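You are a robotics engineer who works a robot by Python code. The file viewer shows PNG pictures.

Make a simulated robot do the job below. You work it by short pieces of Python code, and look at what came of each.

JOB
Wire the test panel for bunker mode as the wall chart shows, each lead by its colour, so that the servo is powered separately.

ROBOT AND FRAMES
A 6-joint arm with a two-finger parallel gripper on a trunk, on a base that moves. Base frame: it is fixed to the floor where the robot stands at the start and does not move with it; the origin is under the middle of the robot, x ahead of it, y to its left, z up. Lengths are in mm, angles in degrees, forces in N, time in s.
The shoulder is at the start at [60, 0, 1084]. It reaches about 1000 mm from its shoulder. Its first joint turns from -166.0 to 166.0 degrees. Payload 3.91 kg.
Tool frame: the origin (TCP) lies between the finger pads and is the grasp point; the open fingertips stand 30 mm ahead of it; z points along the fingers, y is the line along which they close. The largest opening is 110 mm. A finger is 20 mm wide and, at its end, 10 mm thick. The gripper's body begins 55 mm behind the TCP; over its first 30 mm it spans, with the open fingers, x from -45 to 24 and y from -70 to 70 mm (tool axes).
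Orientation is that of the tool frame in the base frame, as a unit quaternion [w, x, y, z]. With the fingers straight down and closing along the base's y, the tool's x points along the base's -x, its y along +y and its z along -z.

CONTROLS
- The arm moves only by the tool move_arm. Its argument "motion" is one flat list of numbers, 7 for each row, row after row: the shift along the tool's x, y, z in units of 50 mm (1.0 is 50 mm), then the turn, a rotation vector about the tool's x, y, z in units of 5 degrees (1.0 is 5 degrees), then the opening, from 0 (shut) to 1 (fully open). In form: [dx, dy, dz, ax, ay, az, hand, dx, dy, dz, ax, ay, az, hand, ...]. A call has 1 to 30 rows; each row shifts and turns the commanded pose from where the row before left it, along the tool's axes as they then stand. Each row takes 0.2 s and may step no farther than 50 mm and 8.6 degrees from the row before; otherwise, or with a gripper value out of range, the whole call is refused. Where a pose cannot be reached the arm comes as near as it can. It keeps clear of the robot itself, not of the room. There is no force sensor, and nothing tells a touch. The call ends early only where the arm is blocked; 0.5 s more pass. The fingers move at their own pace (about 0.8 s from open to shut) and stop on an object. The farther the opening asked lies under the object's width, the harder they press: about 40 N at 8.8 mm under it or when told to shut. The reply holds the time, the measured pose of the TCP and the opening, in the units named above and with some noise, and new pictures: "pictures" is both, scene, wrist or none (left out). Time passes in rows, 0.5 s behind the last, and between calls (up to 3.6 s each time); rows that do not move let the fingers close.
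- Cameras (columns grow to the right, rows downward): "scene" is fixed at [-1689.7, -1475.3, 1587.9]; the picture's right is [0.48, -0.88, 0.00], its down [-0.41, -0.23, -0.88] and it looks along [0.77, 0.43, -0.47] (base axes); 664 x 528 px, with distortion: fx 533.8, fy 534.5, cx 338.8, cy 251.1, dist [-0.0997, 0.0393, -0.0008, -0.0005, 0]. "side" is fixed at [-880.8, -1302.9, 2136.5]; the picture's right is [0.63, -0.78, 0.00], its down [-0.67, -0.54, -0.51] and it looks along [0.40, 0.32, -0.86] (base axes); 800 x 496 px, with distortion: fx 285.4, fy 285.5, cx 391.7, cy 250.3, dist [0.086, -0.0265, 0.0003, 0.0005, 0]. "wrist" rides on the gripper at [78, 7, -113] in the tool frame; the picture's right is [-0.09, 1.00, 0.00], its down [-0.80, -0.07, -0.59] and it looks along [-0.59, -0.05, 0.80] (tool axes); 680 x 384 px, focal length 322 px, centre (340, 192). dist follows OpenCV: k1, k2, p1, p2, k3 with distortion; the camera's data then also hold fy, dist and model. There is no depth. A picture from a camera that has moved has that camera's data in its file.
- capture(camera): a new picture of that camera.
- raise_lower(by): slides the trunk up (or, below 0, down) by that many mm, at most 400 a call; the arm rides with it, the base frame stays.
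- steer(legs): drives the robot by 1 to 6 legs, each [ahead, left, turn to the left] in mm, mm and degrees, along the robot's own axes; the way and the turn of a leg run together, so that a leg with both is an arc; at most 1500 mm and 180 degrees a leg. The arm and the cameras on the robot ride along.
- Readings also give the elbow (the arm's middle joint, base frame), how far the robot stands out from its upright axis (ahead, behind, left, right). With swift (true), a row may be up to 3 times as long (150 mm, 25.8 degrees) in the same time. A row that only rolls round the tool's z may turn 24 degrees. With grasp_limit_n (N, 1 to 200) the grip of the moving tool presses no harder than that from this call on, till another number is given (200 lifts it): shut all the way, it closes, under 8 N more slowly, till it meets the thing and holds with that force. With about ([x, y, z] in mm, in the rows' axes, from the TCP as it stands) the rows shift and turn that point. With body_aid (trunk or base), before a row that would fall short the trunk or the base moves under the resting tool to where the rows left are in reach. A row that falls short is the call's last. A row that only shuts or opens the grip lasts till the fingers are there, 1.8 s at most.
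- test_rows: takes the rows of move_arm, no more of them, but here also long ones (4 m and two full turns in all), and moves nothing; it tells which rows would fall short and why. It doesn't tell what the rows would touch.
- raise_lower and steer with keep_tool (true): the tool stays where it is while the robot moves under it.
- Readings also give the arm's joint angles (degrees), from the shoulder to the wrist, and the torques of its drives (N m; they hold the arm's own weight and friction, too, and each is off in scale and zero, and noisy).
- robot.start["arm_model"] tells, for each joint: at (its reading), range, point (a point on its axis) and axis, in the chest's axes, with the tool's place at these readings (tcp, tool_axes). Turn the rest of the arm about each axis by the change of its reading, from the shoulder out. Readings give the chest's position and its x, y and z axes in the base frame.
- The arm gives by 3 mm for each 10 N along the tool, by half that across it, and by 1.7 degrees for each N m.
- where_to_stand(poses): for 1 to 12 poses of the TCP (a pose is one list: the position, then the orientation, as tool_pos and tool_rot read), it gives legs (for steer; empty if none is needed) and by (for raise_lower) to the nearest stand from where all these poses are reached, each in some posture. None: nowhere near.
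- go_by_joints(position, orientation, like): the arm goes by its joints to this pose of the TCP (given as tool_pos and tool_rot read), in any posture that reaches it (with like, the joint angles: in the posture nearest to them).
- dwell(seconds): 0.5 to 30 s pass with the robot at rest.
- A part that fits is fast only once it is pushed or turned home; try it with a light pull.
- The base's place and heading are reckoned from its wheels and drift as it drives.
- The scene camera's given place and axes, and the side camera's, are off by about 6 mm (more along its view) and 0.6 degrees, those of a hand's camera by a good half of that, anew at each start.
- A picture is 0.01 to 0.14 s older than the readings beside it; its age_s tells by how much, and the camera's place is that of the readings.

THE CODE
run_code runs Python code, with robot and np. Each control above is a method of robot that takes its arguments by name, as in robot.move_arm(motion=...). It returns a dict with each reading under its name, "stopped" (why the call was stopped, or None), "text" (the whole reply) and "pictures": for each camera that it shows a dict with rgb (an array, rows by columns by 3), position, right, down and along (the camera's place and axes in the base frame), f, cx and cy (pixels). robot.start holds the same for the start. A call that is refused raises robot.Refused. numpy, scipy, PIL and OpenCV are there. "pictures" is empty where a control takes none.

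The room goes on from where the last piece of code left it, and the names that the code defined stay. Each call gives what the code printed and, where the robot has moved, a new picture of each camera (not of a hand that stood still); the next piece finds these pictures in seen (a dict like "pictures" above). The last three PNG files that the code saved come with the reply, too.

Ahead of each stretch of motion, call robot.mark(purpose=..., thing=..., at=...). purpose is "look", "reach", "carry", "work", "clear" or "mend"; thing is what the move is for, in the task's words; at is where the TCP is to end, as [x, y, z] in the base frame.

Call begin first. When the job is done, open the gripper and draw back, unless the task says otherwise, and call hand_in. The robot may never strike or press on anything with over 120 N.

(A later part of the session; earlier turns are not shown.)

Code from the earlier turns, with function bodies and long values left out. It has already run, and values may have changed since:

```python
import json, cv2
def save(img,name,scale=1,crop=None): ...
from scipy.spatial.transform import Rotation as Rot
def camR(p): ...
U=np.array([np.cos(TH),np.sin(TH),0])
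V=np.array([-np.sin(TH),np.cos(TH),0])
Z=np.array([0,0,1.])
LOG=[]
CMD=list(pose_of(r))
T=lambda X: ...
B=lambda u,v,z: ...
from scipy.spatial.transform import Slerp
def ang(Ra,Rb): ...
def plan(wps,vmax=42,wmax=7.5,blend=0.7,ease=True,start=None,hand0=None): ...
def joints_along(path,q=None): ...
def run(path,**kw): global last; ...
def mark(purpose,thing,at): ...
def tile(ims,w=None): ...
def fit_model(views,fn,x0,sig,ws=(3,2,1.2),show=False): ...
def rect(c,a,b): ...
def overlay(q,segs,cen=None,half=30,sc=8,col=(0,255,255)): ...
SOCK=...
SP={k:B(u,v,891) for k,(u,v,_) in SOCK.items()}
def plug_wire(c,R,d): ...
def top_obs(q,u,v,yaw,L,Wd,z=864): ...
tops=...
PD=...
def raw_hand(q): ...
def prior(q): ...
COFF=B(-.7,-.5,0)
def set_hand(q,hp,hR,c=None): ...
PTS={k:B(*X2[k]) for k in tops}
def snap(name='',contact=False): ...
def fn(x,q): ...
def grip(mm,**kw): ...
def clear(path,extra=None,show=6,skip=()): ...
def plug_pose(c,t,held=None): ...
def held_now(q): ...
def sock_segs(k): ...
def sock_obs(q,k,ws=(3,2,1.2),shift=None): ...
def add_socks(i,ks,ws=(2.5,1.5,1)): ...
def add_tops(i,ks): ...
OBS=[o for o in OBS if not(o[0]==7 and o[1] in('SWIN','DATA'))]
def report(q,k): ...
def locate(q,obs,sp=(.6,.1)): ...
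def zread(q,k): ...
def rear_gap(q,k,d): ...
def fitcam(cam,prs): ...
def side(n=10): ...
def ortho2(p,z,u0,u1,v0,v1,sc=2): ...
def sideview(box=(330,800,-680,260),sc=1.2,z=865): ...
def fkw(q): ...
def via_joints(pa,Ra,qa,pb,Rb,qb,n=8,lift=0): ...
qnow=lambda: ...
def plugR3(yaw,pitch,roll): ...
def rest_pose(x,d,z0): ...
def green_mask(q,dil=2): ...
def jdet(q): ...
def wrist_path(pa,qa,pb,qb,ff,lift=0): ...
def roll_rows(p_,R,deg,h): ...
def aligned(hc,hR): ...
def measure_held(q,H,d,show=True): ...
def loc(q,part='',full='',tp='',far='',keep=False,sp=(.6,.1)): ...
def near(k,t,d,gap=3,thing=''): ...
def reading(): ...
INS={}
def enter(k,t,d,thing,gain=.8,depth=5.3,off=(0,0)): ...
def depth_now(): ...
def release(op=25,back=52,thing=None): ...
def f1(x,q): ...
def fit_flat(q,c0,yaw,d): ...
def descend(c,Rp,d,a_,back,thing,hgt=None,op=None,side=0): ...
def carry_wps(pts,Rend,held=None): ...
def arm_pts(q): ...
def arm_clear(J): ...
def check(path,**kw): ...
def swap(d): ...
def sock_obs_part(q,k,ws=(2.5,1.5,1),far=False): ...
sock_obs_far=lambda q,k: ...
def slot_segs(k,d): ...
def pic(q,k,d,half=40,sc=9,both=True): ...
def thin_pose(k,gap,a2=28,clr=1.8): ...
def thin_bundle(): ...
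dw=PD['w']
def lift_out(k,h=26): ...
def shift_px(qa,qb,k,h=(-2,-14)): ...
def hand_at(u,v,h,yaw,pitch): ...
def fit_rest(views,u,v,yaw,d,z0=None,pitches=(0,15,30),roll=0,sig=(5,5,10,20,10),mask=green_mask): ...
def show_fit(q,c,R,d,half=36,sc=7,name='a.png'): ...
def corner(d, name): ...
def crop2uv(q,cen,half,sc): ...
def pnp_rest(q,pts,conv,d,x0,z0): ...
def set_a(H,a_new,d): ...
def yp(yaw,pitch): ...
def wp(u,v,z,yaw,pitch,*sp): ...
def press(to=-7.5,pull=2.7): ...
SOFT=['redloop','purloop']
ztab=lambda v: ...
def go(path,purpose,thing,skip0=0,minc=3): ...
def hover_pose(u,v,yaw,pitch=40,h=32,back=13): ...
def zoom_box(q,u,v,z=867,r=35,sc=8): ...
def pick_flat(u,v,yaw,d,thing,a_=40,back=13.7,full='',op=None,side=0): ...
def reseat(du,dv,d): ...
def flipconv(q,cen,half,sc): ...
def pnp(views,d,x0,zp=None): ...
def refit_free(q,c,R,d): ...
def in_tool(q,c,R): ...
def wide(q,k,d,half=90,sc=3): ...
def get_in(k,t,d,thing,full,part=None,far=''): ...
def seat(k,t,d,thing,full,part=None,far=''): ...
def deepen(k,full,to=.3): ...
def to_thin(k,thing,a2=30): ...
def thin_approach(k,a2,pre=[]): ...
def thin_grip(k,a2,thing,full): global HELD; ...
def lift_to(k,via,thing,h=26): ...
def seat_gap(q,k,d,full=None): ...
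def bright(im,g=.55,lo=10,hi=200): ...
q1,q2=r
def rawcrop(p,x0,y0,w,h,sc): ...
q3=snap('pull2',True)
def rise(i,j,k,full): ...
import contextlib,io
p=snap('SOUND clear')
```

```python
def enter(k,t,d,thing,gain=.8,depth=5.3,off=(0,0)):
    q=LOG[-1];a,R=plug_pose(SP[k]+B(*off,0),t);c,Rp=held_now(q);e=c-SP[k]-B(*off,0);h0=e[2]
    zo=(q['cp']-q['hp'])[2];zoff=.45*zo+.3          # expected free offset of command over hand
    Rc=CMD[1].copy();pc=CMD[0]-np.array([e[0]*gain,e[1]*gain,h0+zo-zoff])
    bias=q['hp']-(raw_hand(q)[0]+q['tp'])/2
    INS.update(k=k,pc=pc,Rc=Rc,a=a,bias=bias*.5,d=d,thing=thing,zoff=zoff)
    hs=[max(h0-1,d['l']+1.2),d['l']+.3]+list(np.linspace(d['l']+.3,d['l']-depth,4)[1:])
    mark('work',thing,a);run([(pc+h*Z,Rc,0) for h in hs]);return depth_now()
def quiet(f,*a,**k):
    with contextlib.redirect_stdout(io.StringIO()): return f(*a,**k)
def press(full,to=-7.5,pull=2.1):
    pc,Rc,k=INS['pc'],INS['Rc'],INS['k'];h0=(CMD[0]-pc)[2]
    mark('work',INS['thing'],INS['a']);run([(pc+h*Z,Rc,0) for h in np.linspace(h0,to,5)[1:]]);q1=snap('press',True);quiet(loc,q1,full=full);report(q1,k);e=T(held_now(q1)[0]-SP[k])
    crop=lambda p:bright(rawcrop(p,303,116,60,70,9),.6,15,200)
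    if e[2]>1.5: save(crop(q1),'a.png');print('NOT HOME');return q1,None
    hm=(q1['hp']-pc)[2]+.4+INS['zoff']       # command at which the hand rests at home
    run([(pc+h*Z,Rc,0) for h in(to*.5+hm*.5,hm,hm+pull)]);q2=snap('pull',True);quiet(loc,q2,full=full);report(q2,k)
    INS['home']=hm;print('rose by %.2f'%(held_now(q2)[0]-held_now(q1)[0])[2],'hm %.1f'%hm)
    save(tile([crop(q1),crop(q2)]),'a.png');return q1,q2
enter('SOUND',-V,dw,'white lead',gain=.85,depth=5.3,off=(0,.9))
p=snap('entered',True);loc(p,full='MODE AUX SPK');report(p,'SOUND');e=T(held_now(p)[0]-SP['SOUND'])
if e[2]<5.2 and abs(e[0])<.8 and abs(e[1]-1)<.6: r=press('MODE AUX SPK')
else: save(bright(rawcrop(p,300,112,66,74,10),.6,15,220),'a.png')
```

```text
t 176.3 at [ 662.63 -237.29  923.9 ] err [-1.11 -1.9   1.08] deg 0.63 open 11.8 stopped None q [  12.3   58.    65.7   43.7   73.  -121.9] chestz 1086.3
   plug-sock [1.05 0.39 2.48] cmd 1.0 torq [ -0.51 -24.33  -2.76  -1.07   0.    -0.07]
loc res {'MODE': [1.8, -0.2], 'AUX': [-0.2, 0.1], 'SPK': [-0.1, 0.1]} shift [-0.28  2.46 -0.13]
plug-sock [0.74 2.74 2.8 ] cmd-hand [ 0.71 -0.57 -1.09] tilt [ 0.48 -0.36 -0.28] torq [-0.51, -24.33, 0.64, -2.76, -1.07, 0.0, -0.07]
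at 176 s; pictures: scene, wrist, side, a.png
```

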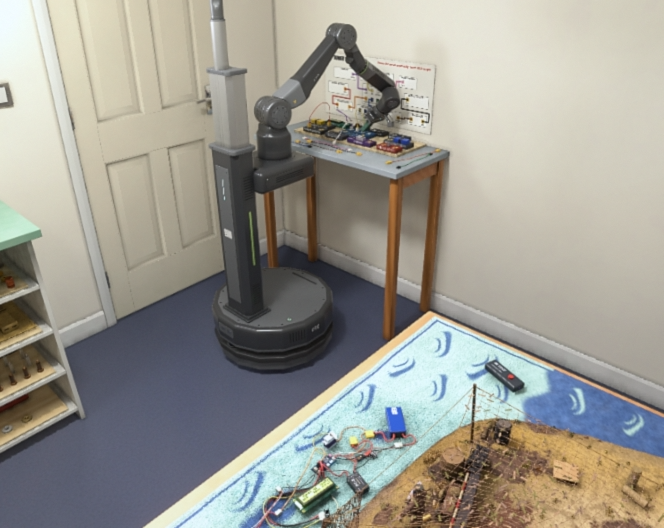

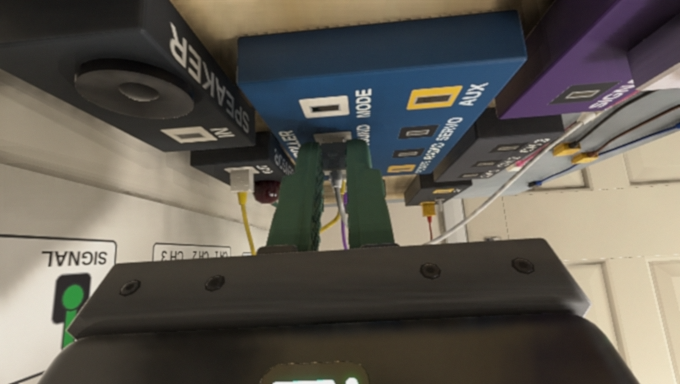

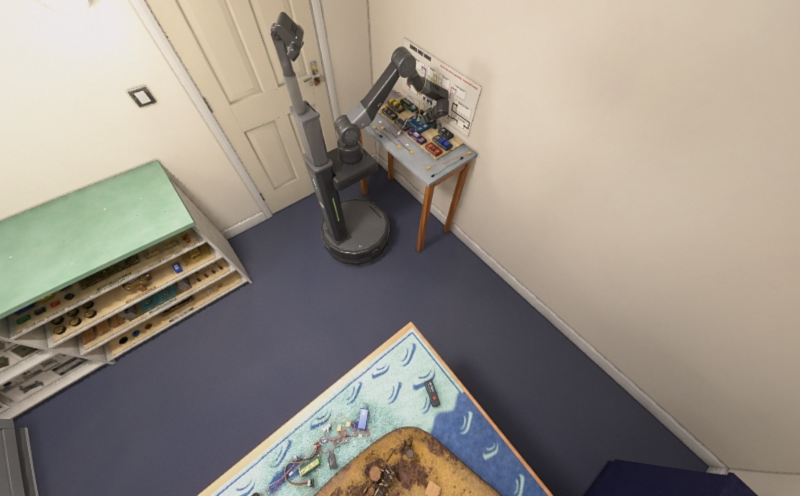

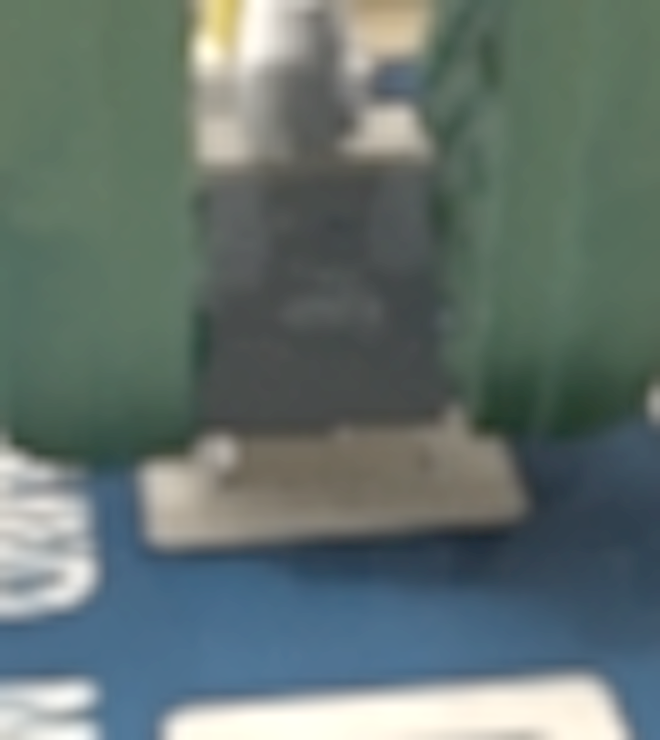

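```python
def loc(q,part='',full='',tp='',far='',keep=False,sp=(.6,.1)):
    for it in range(3):
        ws=(4.5,3,1.5) if it==0 else (2.5,1.5,1)
        obs=[(k,sock_obs_part(q,k)[0]) for k in part.split()]+[(k,sock_obs(q,k,ws)[0]) for k in full.split()]+[(k,sock_obs_far(q,k)[0]) for k in far.split()]
        for k in tp.split():
            u,v,z=T(PTS[k]);obs.append((k,top_obs(q,u,v,*tops[k][2:],z=z)[0]))
        r=locate(q,obs,sp)
    print('loc res',dict(zip([k for k,_ in obs],r.reshape(-1,2).round(1).tolist())),'shift',T(q['hp']-prior(q)[0]))
    if np.abs(r).max()>.7: print('!!! poor fit')
    if keep:
        i=[j for j,a in enumerate(LOG) if a is q][0];OBS[:]=[o for o in OBS if o[0]!=i]+[(i,k,uv) for k,uv in obs]
    return obs
set_hand(p,*prior(p));loc(p,full='MODE AUX SPK');report(p,'SOUND')
r=press('MODE AUX SPK')
```

```text
loc res {'MODE': [0.1, -0.0], 'AUX': [-0.0, 0.1], 'SPK': [-0.0, 0.0]} shift [-1.1   0.87  0.63]
plug-sock [-0.12  1.15  3.56] cmd-hand [ 1.54  1.02 -1.86] tilt [ 0.46 -0.32 -0.26] torq [-0.51, -24.33, 0.64, -2.76, -1.07, 0.0, -0.07]
t 177.3 at [ 661.8  -237.28  921.  ] err [-1.94 -1.89  6.68] deg 1.06 open 11.8 stopped None q [  12.5   58.7   65.3   44.1   73.1 -122.4] chestz 1085.6
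plug-sock [-0.09  1.12 -0.03] cmd-hand [ 1.46  1.3  -6.55] tilt [ 0.96 -0.36 -0.09] torq [-0.15, -17.18, 0.11, -1.24, -2.19, -1.37, -0.07]
t 178.1 at [ 663.22 -236.33  921.3 ] err [-0.51 -0.94 -2.63] deg 0.18 open 11.8 stopped None q [  12.1   58.2   65.6   43.2   72.8 -121.6] chestz 1085.9
plug-sock [-0.    1.27  0.01] cmd-hand [1.21 0.68 2.62] tilt [ 0.03 -0.05 -0.1 ] torq [-2.74, -29.51, 1.12, -5.19, 0.2, 0.98, 0.01]
rose by 0.04 hm 0.0
at 178 s; pictures: scene, wrist, side, a.png
```

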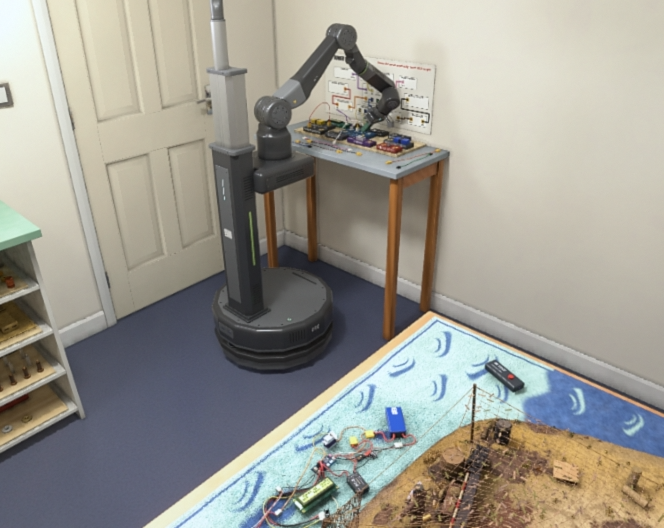

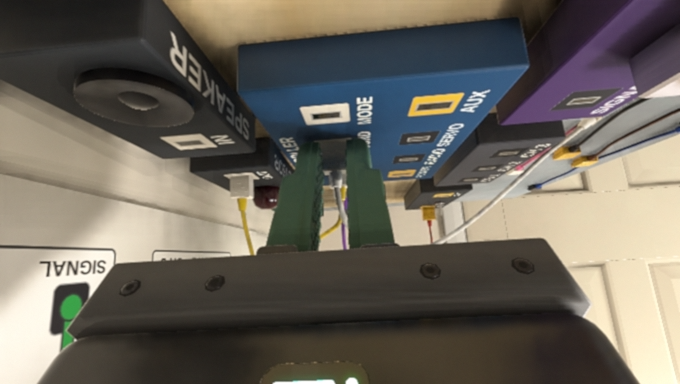

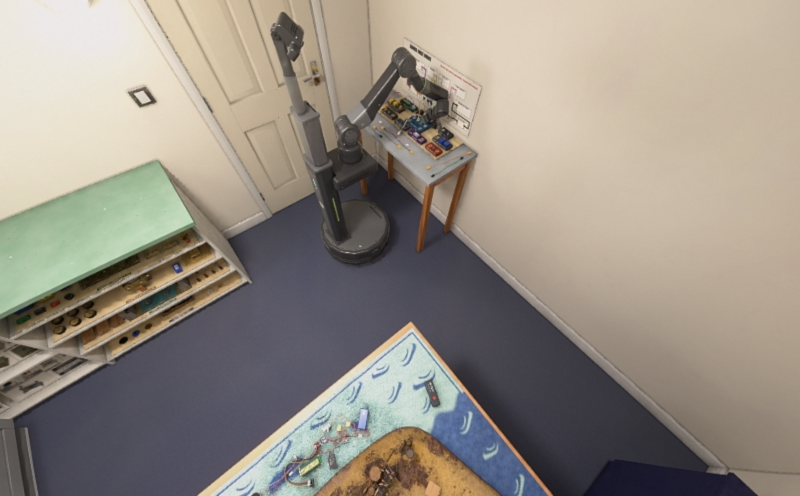

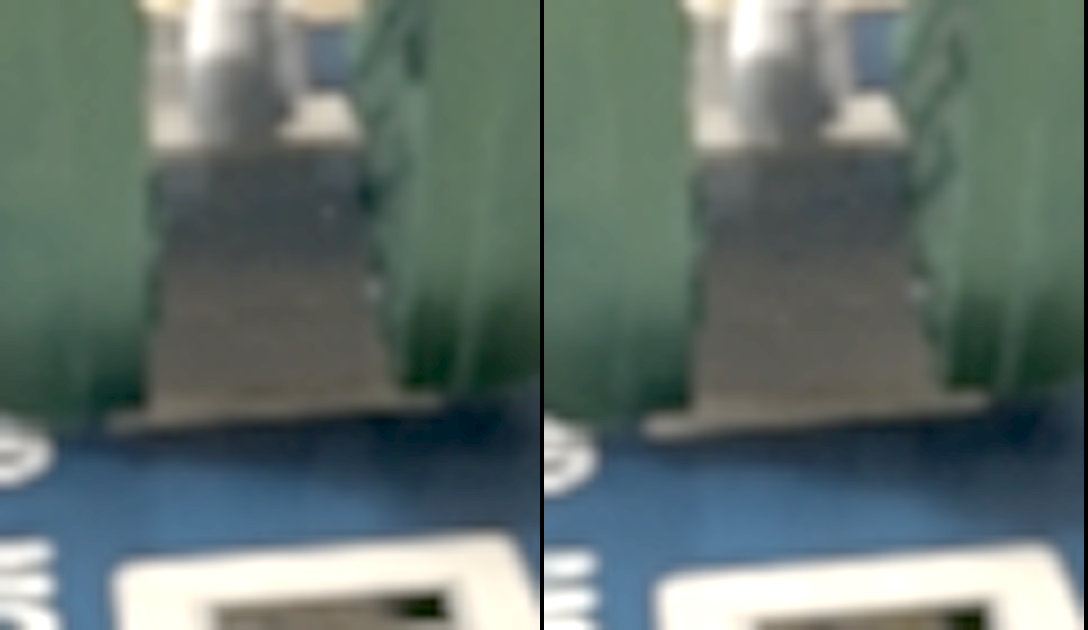

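```python
def slot_off(q,k):
    e=PD[SOCK[k][2]];c0=T(SP[k]);x,er=fit_model([q],lambda x,q:rect(B(c0[0]+x[0],c0[1]+x[1],c0[2]),x[2]*U,x[3]*V),[0,.5*np.sign((SP[k]-q['position'])@V),e['w']/2+.3,e['t']/2+.3],[2,2,.4,.4],(1.5,1));return x.round(2)
for i,k in((80,'SOUND'),(80,'MODE'),(len(LOG)-4,'SOUND'),(len(LOG)-4,'MODE'),(52,'IR'),(52,'SOUND'),(61,'SOUND'),(61,'MODE')): print(i,k,slot_off(LOG[i],k))
save(sideview((380,620,-330,-60),4),'a.png')
q=LOG[-1];save(cv2.resize(q['rgb'][70:200,490:660],None,fx=7,fy=7,interpolation=cv2.INTER_CUBIC)[::-1,::-1],'b.png')
```

```text
80 SOUND [0.27 0.96 5.53 2.34]
80 MODE [0.18 0.76 5.49 2.5 ]
88 SOUND [0.21 1.09 5.6  2.27]
88 MODE [0.2  0.89 5.47 2.46]
52 IR [0.12 0.65 5.56 2.38]
52 SOUND [0.3  0.67 5.53 2.53]
61 SOUND [0.19 0.72 5.6  2.37]
61 MODE [0.16 0.64 5.49 2.51]
at 178 s; pictures: a.png, b.png
```

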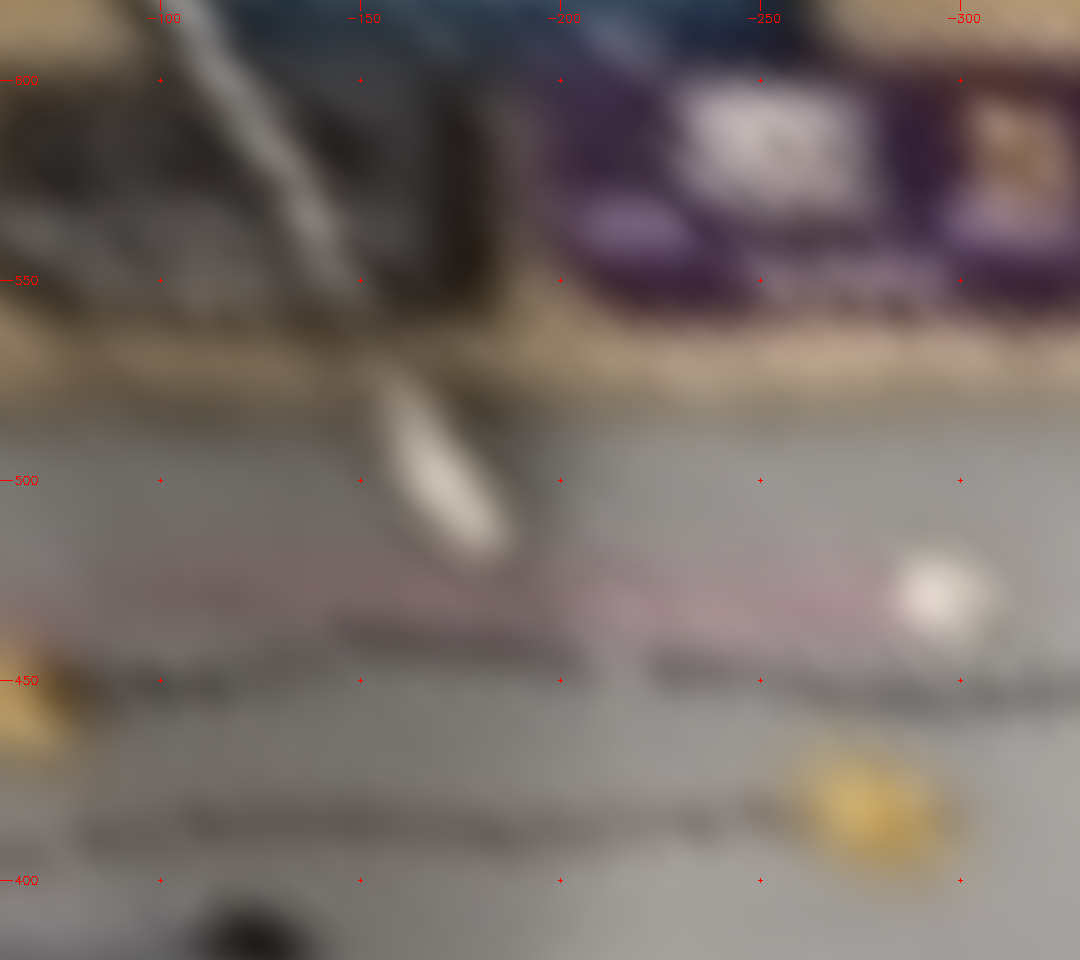

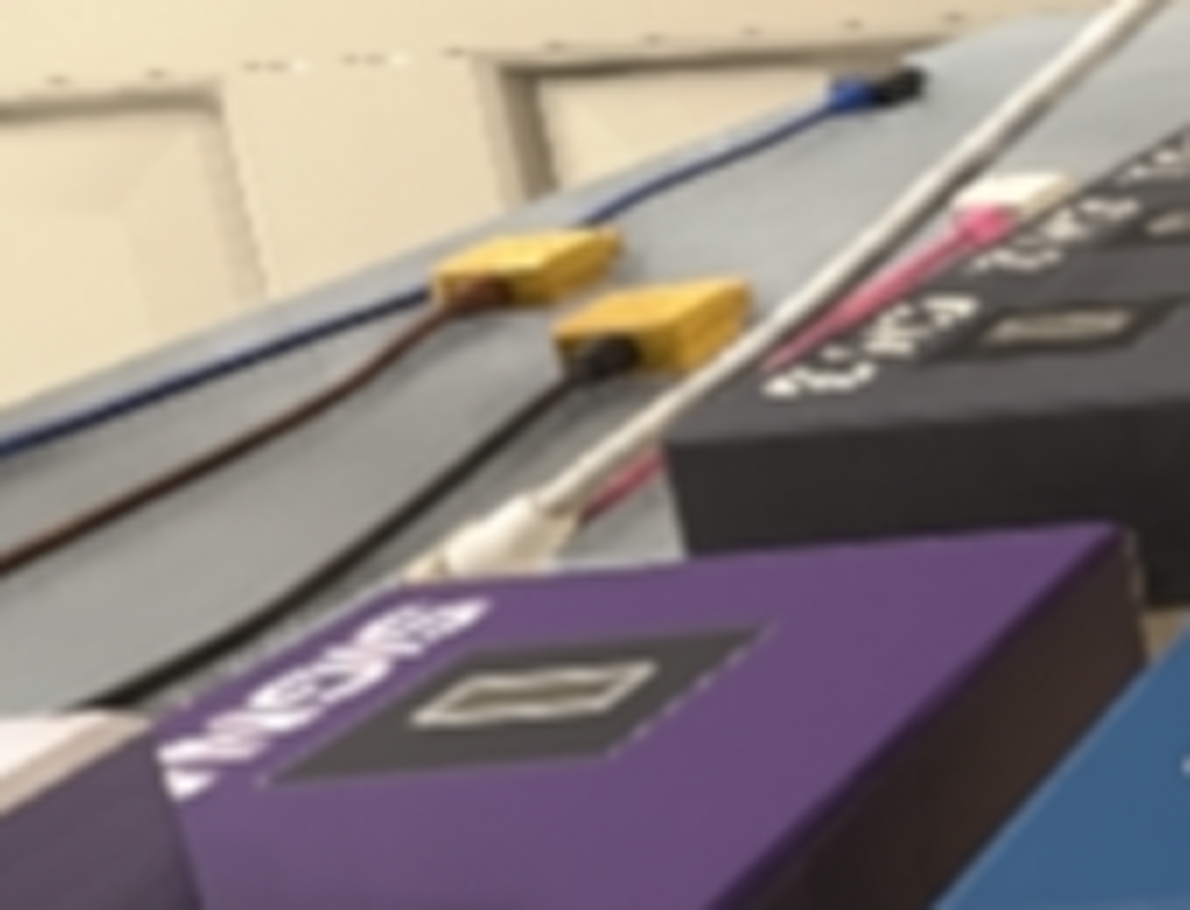

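```python
def ypof(R):
    z=T(R[:,2]);y=T(R[:,1]);return np.degrees(np.arctan2(-y[0],y[1])).round(1),np.degrees(np.arcsin(-z[2])).round(1)
for i in(58,59): print(ypof(LOG[i]['hR']),LOG[i]['q'])
# boot position from wrist + side rays
def ray(q,uv):
    d=camR(q)@np.array([(uv[0]-q['cx'])/q['f'],(uv[1]-q['cy'])/q['f'],1]);return q['position'],d/np.linalg.norm(d)
def tri(rays):
    A=sum(np.eye(3)-np.outer(d,d) for o,d in rays);b=sum((np.eye(3)-np.outer(d,d))@o for o,d in rays);X=np.linalg.solve(A,b)
    return X,[round(float(np.linalg.norm(np.cross(X-o,d))),1) for o,d in rays]
S=side();sray=lambda u,v,z=865:(S['position'],(B(u,v,z)-S['position'])/np.linalg.norm(B(u,v,z)-S['position']))
cv_=lambda X,Y:(490+(1189-X-3)/7,70+(909-Y-3)/7)
for (X,Y),(u,v) in (((490,540),(515,-163)),((640,445),(560,-141)),((800,320),(590,-120))):
    P,e=tri([ray(q,cv_(X,Y)),sray(u,v)]);print(T(P),e)
a0=INS['pc']+INS['home']*Z;Rr=INS['Rc'];w1=a0-52*Rr[:,2]
ph,Rh=hover_pose(486,-180,188,64,h=38)
sl=Slerp([0,1],Rot.from_matrix([Rr,Rh]));print(ang(Rr,Rh),T(w1),T(ph))
path=plan([(w1,Rr,None,.8),(B(610,-275,1000),sl(.3).as_matrix(),None),(B(520,-215,985),sl(.85).as_matrix(),None),(ph+B(0,0,22),Rh,26/110),(ph,Rh,None,.6)],start=(a0,Rr),hand0=22/110)
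check(path,skip=SOFT);print(joints_along(path).round())
```

```text
(np.float64(13.1), np.float64(61.0)) [-13.5  48.2  89.5   7.8  70.5  -6.4]
(np.float64(10.5), np.float64(62.1)) [-10.7  51.   88.7  10.3  66.8  -8.8]
[ 504.75 -175.43  876.72] [0.3, 0.3]
[ 527.32 -180.3   893.06] [7.5, 7.5]
[ 542.02 -176.15  904.74] [10.7, 10.7]
102.28791278741204 [ 663.77 -270.17  960.48] [ 503.7  -177.11  928.55]
18 rows; nan 0 end q [-12.  47.  90.   2.  69.   3.] margin [150.  61.  62. 122.  39.  51.] forearm: wall 23, above 1015 38
  clear [(12.9, 'finger', 'ctrl', 0), (20.9, 'finger', 'spk', 0), (31.0, 'finger', 'recv', 17), (33.9, 'finger', 'board', 0)]
[[  13.   57.   65.   42.   74. -121.]
 [  14.   56.   65.   41.   76. -119.]
 [  14.   53.   66.   39.   75. -115.]
 [  14.   50.   70.   36.   73. -108.]
 [  13.   47.   73.   32.   70. -100.]
 [  11.   45.   75.   29.   68.  -91.]
 [  10.   42.   78.   25.   67.  -83.]
 [   8.   41.   81.   21.   65.  -73.]
 [   5.   40.   83.   17.   63.  -64.]
 [   3.   39.   85.   14.   63.  -54.]
 [   1.   39.   87.   10.   63.  -45.]
 [  -2.   39.   88.    7.   64.  -36.]
 [  -4.   39.   89.    5.   66.  -27.]
 [  -6.   39.   90.    3.   67.  -18.]
 [  -8.   41.   90.    2.   69.   -9.]
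 [ -11.   44.   90.    2.   70.   -2.]
 [ -12.   46.   90.    2.   70.    2.]
 [ -12.   47.   90.    2.   69.    3.]]
at 178 s; pictures: none, as the robot has not moved
```

```python
w1,Rr=release(op=22,back=52)
ph,Rh=hover_pose(484,-177,187,64,h=38)
sl=Slerp([0,1],Rot.from_matrix([Rr,Rh]))
path=plan([(w1,Rr,None,.8),(B(610,-275,1000),sl(.3).as_matrix(),None),(B(520,-215,985),sl(.85).as_matrix(),None),(ph+B(0,0,22),Rh,26/110),(ph,Rh,None,.6)],wmax=8)
ok,cl=check(path,skip=SOFT);assert ok and cl>5
mark('clear','white lead',path[2][0]);run(path[:3]);mark('reach','white lead',ph);run(path[3:])
q=snap('white L hover');save(zoom_box(q,492,-177,868),'a.png');save(q['rgb'],'b.png')
```

```text
t 179.1 at [ 662.73 -235.52  923.1 ] err [-1.01 -0.13  1.27] deg 0.22 open 21.7 stopped None q [  12.    58.1   65.8   43.2   72.5 -121.6] chestz 1086.2
17 rows; nan 0 end q [-12.  47.  90.   2.  68.   4.] margin [150.  60.  62. 122.  39.  51.] forearm: wall 23, above 1015 38
  clear [(12.9, 'finger', 'ctrl', 0), (20.9, 'finger', 'spk', 0), (32.7, 'finger', 'recv', 16), (33.9, 'finger', 'board', 0)]
t 180.2 at [ 650.25 -271.9   968.4 ] err [-2.26 -1.35  0.35] deg 0.07 open 21.7 stopped None q [  14.6   52.5   67.1   38.8   74.9 -114.3] chestz 1086.1
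t 184.6 at [ 500.18 -176.32  927.5 ] err [-1.55 -1.91 -1.05] deg 0.30 open 25.5 stopped None q [-12.2  47.3  90.3   2.2  68.    3.6] chestz 1085.3
at 185 s; pictures: scene, wrist, side, a.png, b.png
```

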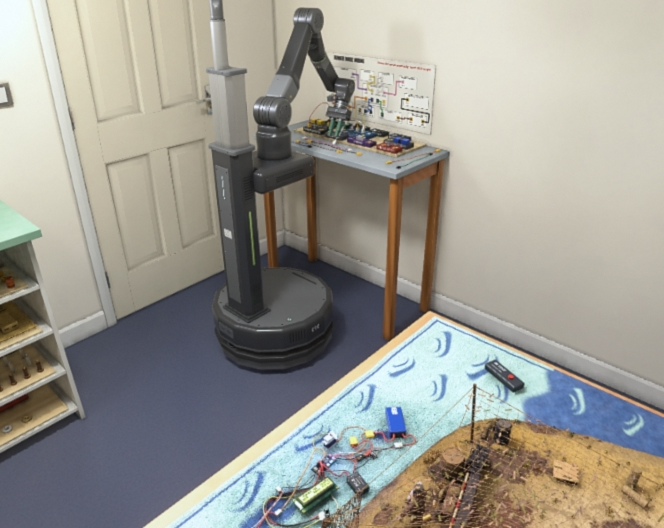

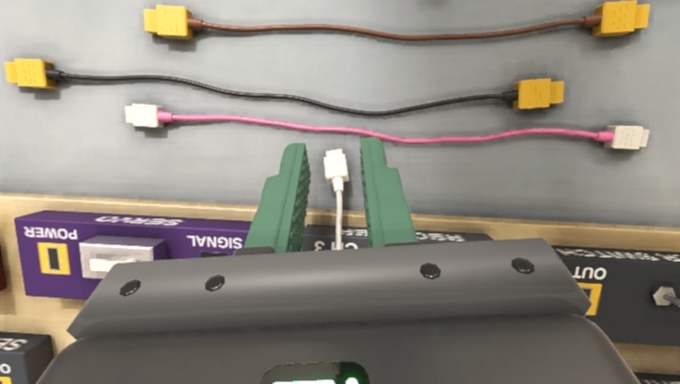

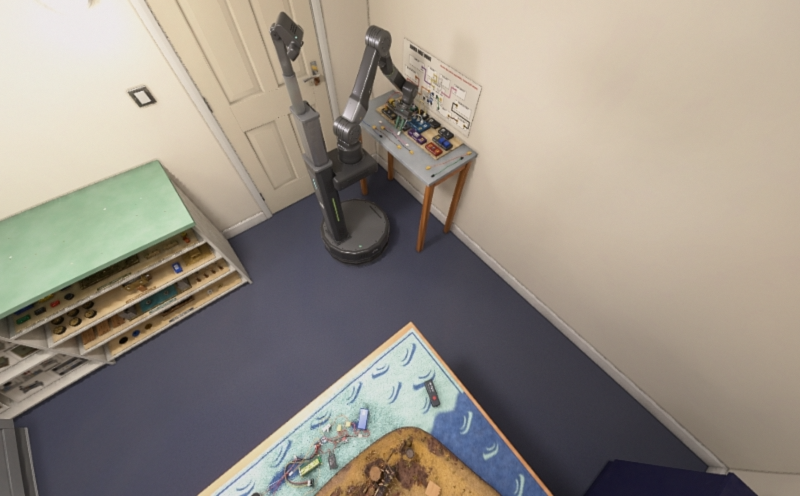

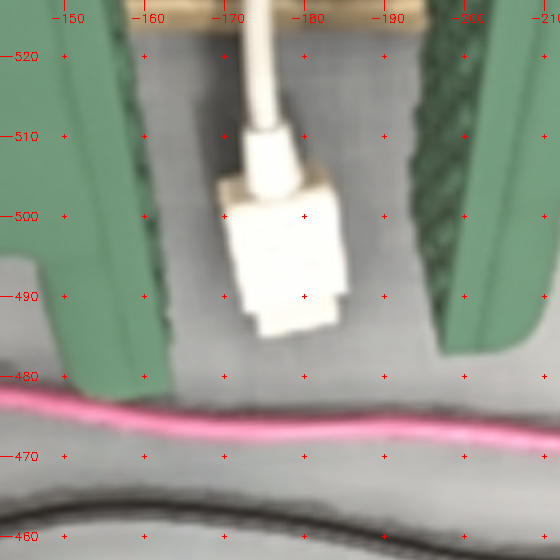

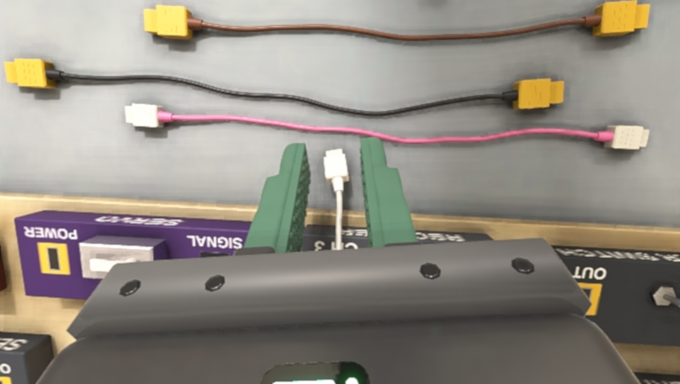

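```python
loc(q,full='SPOW',keep=True)
cen=B(496,-178,868)
im=overlay(q,[],cen=cen,half=26,sc=18);save(np.clip((im.astype(float)/255)**2.2*255,0,255).astype(np.uint8),'a.png')
```

```text
loc res {'SPOW': [0.0, 0.0]} shift [ 0.15  0.95 -0.7 ]
at 185 s; pictures: a.png
```

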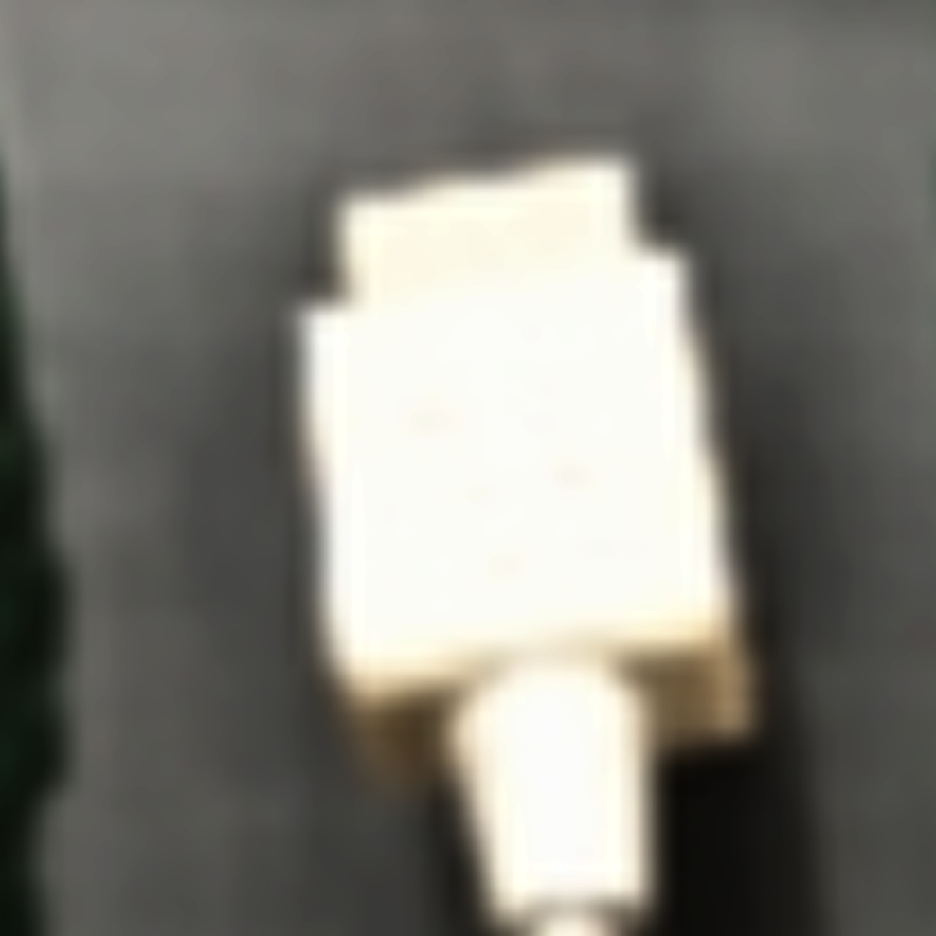

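```python
conv=crop2uv(q,cen,26,18)
pts=dict(nflt=(335,198),nfrt=(632,152),bflt=(297,305),bfrt=(686,250),brlt=(333,690),brrt=(734,640),brlb=(382,802),brrb=(757,737))
c,Rp,x=pnp([(q,pts,conv)],dw,[490,-179,866,188,22,0],(ztab(-178),.6))
show_fit(q,c,Rp,dw,half=30,sc=12)
P=c-Rp[:,0]*(14.6+8.5);print(T(P))
qq=LOG[-2];save(overlay(qq,plug_wire(c,Rp,dw)+[(c,P)],cen=P,half=30,sc=12)[::-1,::-1],'b.png')
```

```text
[ 491.92 -177.35  864.53  191.47   36.96   -0.69] res 0.73 sd [0.15 0.16 0.61 0.9  1.39 2.01] low 859.1
[ 510.01 -173.68  878.42]
at 185 s; pictures: a.png, b.png
```

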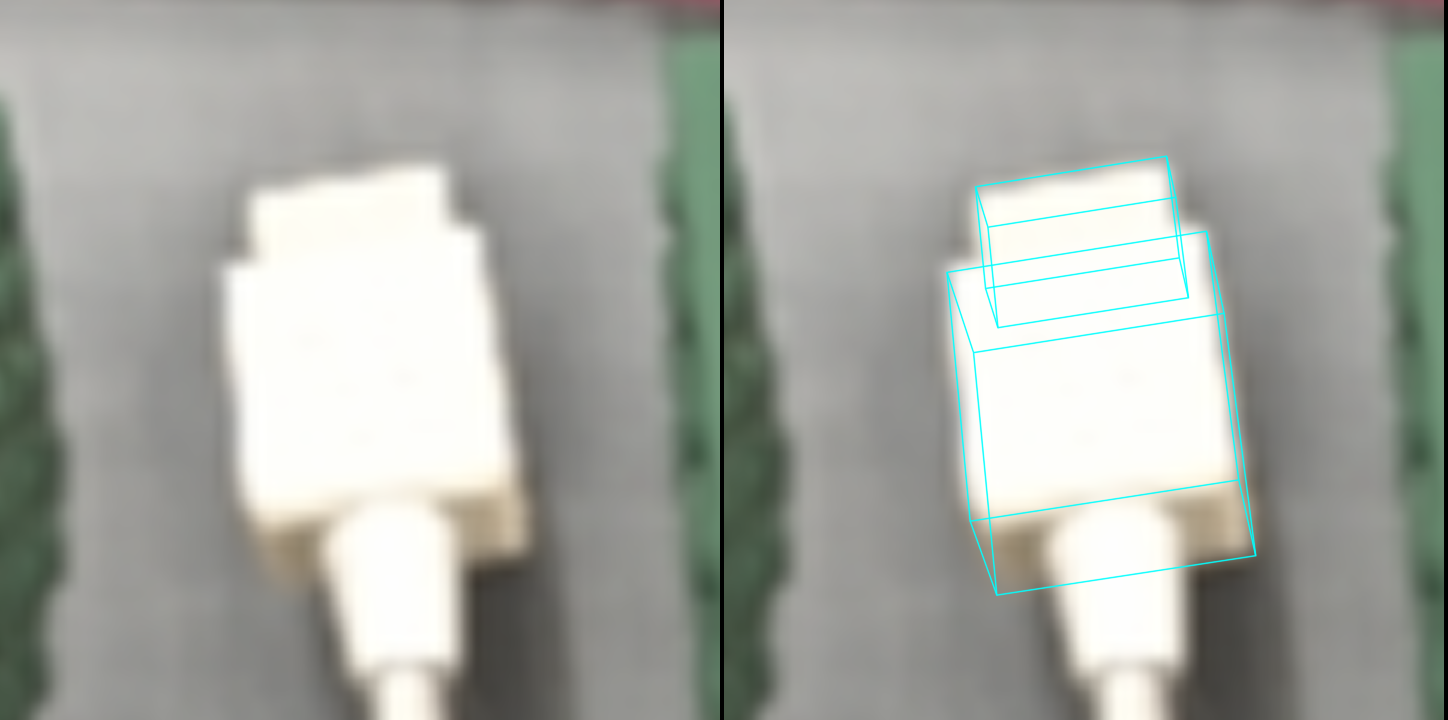

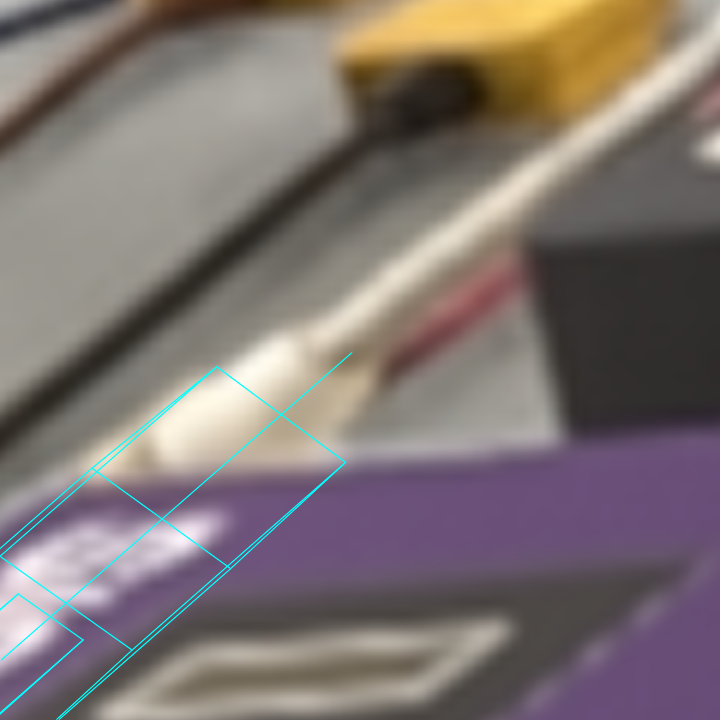

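```python
q=descend(c,Rp,dw,38,12,'white lead',hgt=-4)
c2,R2=refit_free(q,c,Rp,dw);H0=in_tool(q,c2,R2)
show_fit(q,c2,R2,dw,half=32,sc=10)
```

```text
clear [(8.5, 'finger', 'table', 0), (16.8, 'finger', 'board', 0), (18.9, 'finger', 'recv', 0)]
t 185.8 at [ 502.34 -176.33  901.6 ] err [-0.34 -1.05  0.69] deg 0.28 open 21.6 stopped None q [-12.8  46.3  97.    0.6  51.6   0.3] chestz 1085.3
refit [0.1  0.29 0.5 ] 0.15
in tool [ 0.54  0.38 37.85] skew [-0.15 -0.    0.44] clear 0.3 apex [ 503.93 -175.55  869.31]
at 186 s; pictures: scene, wrist, side, a.png
```

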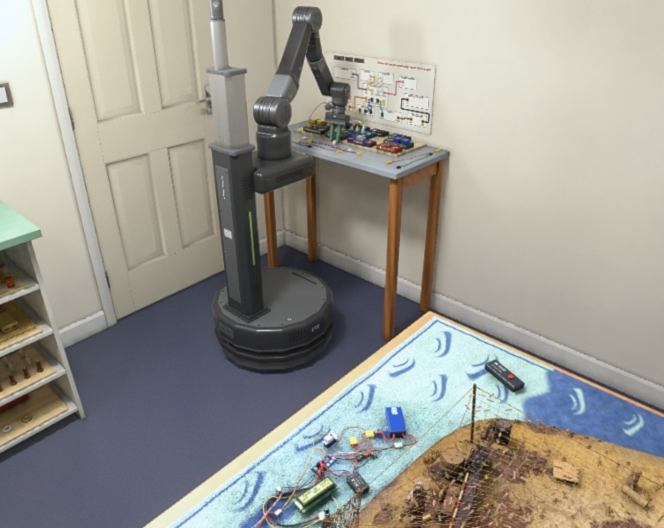

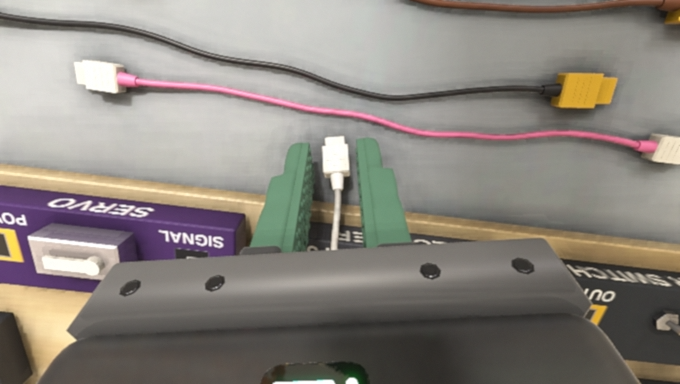

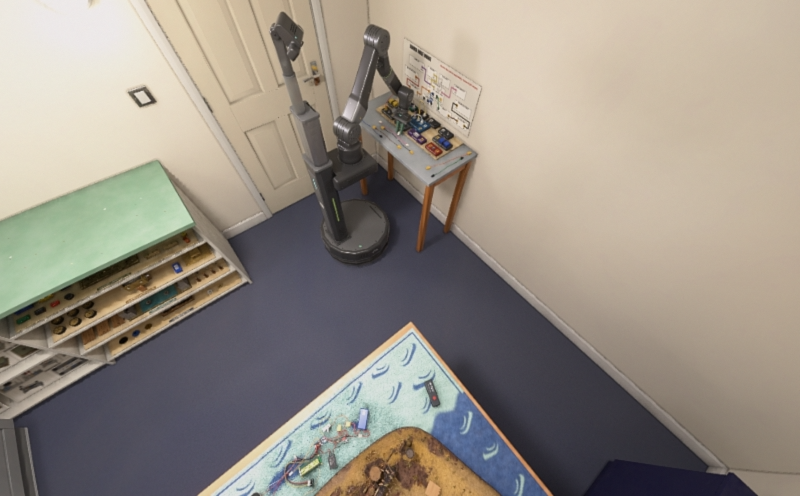

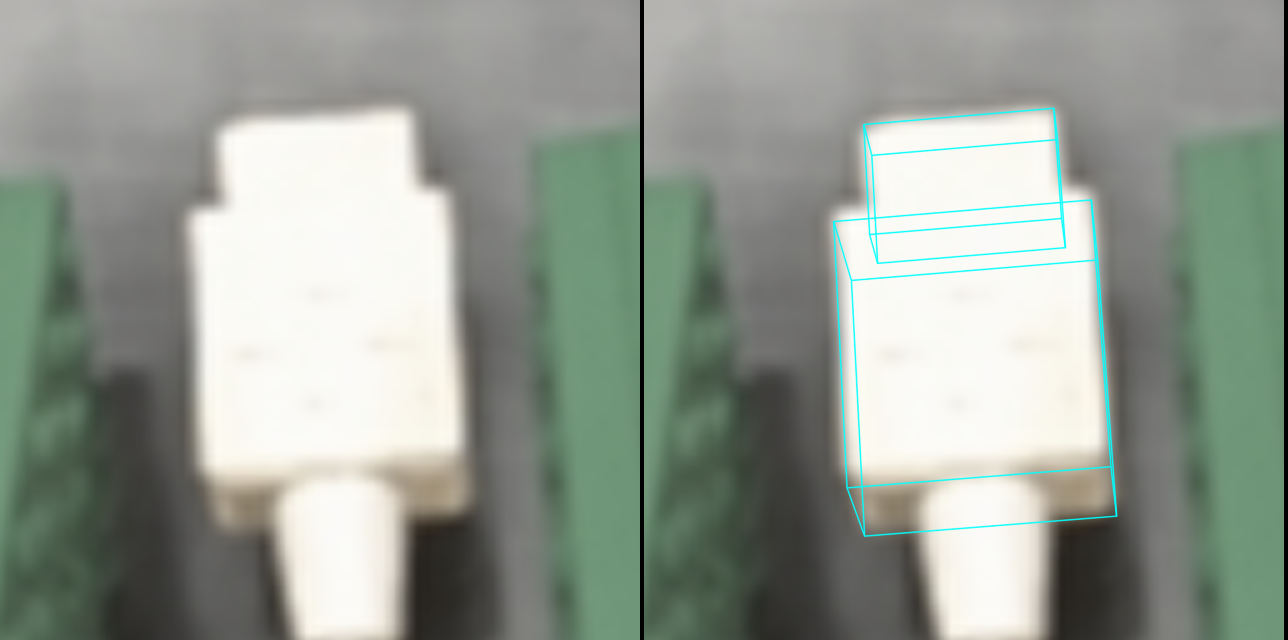

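```python
grip(0);q=snap('white L shut');HELD=measure_held(q,H0,dw)
a,R=plug_pose(SP['MODE']+26*Z,-V);c0=held_now(q)[0]
wps=carry_wps([(c0+B(0,0,25),0,.7),(B(520,-215,935),.2),(B(580,-285,945),.6),(B(648,-275,930),.95)],R)+[(a-COFF,R,None,.5)]
path=plan(wps,vmax=35,wmax=8);check(path[2:],skip=SOFT)
```

```text
t 186.6 at [ 502.43 -176.72  901.7 ] err [-0.25 -1.44  0.79] deg 0.39 open 11.8 stopped None q [-12.8  46.3  97.    0.5  51.7   0.3] chestz 1085.3
nose [-0.08  0.01 10.41] e 0.07 rear [-0.24]
held [ 0.49 -0.11 37.78] a=38.0 finger clearance 0.3
13 rows; nan 0 end q [  14.   56.   64.   38.   75. -120.] margin [148.  62.  56. 126.  40.  52.] forearm: wall 25, above 1015 59
  clear [(25.6, 'finger', 'ctrl', 12), (31.6, 'finger', 'horn', 3), (32.0, 'finger', 'servo', 0), (32.1, 'finger', 'spk', 12)]
at 187 s; pictures: scene, wrist, side, a.png
```

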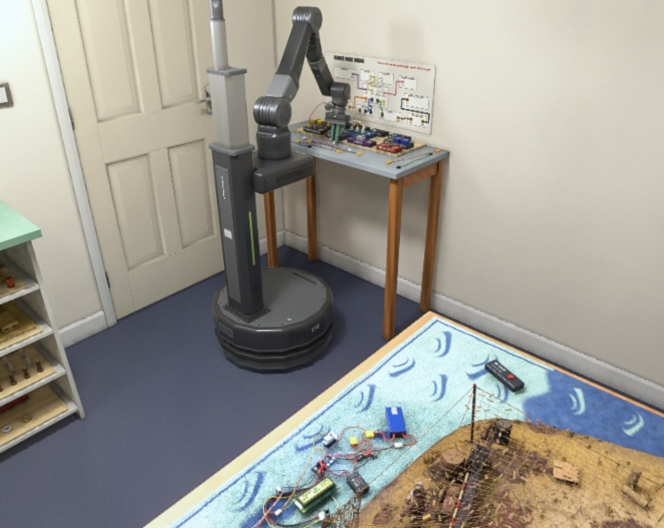

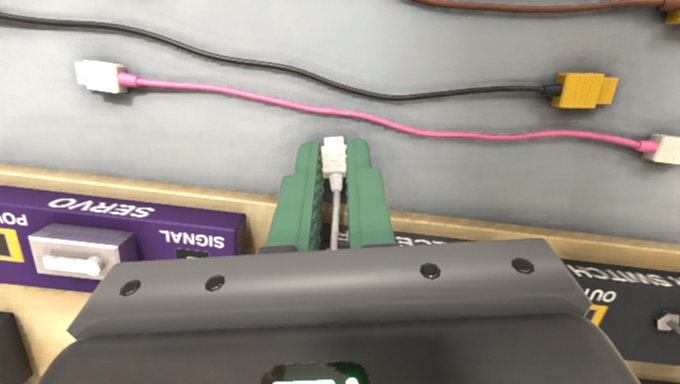

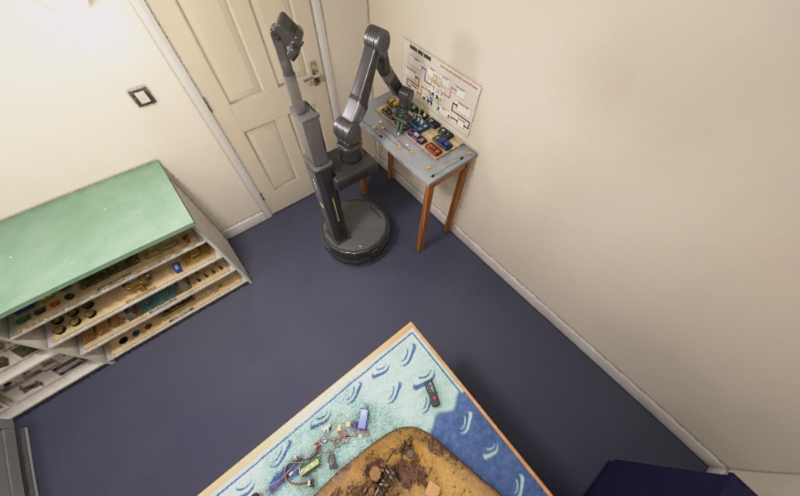

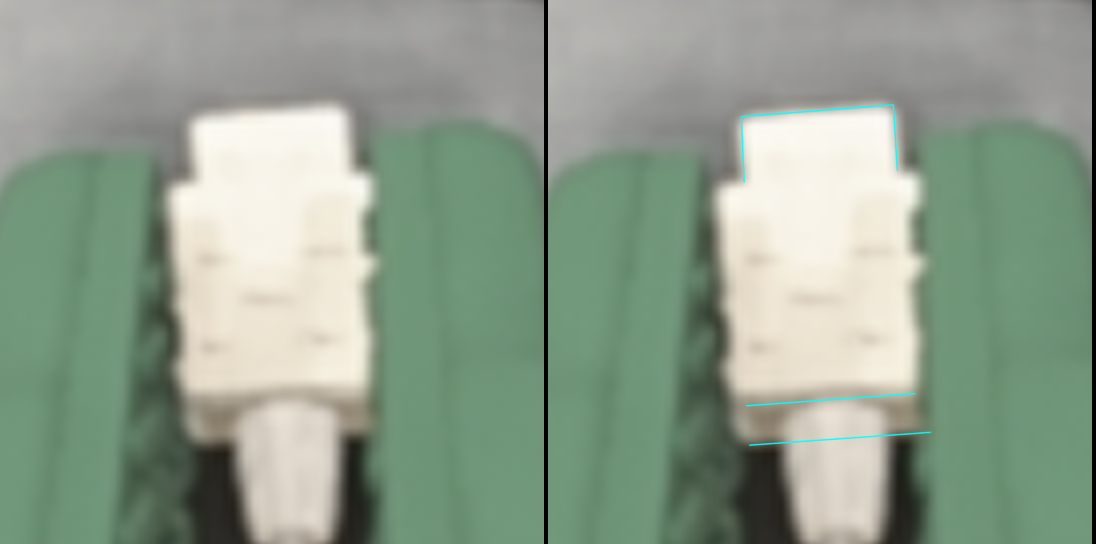

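```python
go(path,'carry','white lead',2)
q=snap('MODE hover');loc(q,full='MODE AUX SPK',keep=True);report(q,'MODE');print(slot_off(q,'MODE'));save(wide(q,'MODE',dw),'a.png')
```

```text
13 rows; nan 0 end q [  14.   56.   64.   38.   75. -120.] margin [148.  62.  56. 126.  40.  52.] forearm: wall 25, above 1015 59
  clear [(25.6, 'finger', 'ctrl', 12), (31.6, 'finger', 'horn', 3), (32.0, 'finger', 'servo', 0)]
  soft [(16.2, 'finger', 'yelloop', 12), (43.1, 'body', 'yelloop', 12), (52.5, 'back', 'yelloop', 0)]
t 190.2 at [ 662.1  -273.86  947.9 ] err [-1.25 -1.32  0.47] deg 0.34 open 11.8 stopped None q [  14.3   55.8   64.5   38.4   74.6 -120.2] chestz 1085.6
loc res {'MODE': [0.1, -0.1], 'AUX': [-0.1, -0.0], 'SPK': [-0.0, 0.1]} shift [-1.01 -0.25 -0.61]
plug-sock [-0.63 -0.48 25.07] cmd-hand [1.43 1.06 0.99] tilt [ 0.14 -0.19  0.02] torq [-0.73, -27.68, 0.74, -5.64, -0.45, 0.33, 0.01]
[0.22 0.82 5.56 2.37]
at 190 s; pictures: scene, wrist, side, a.png
```

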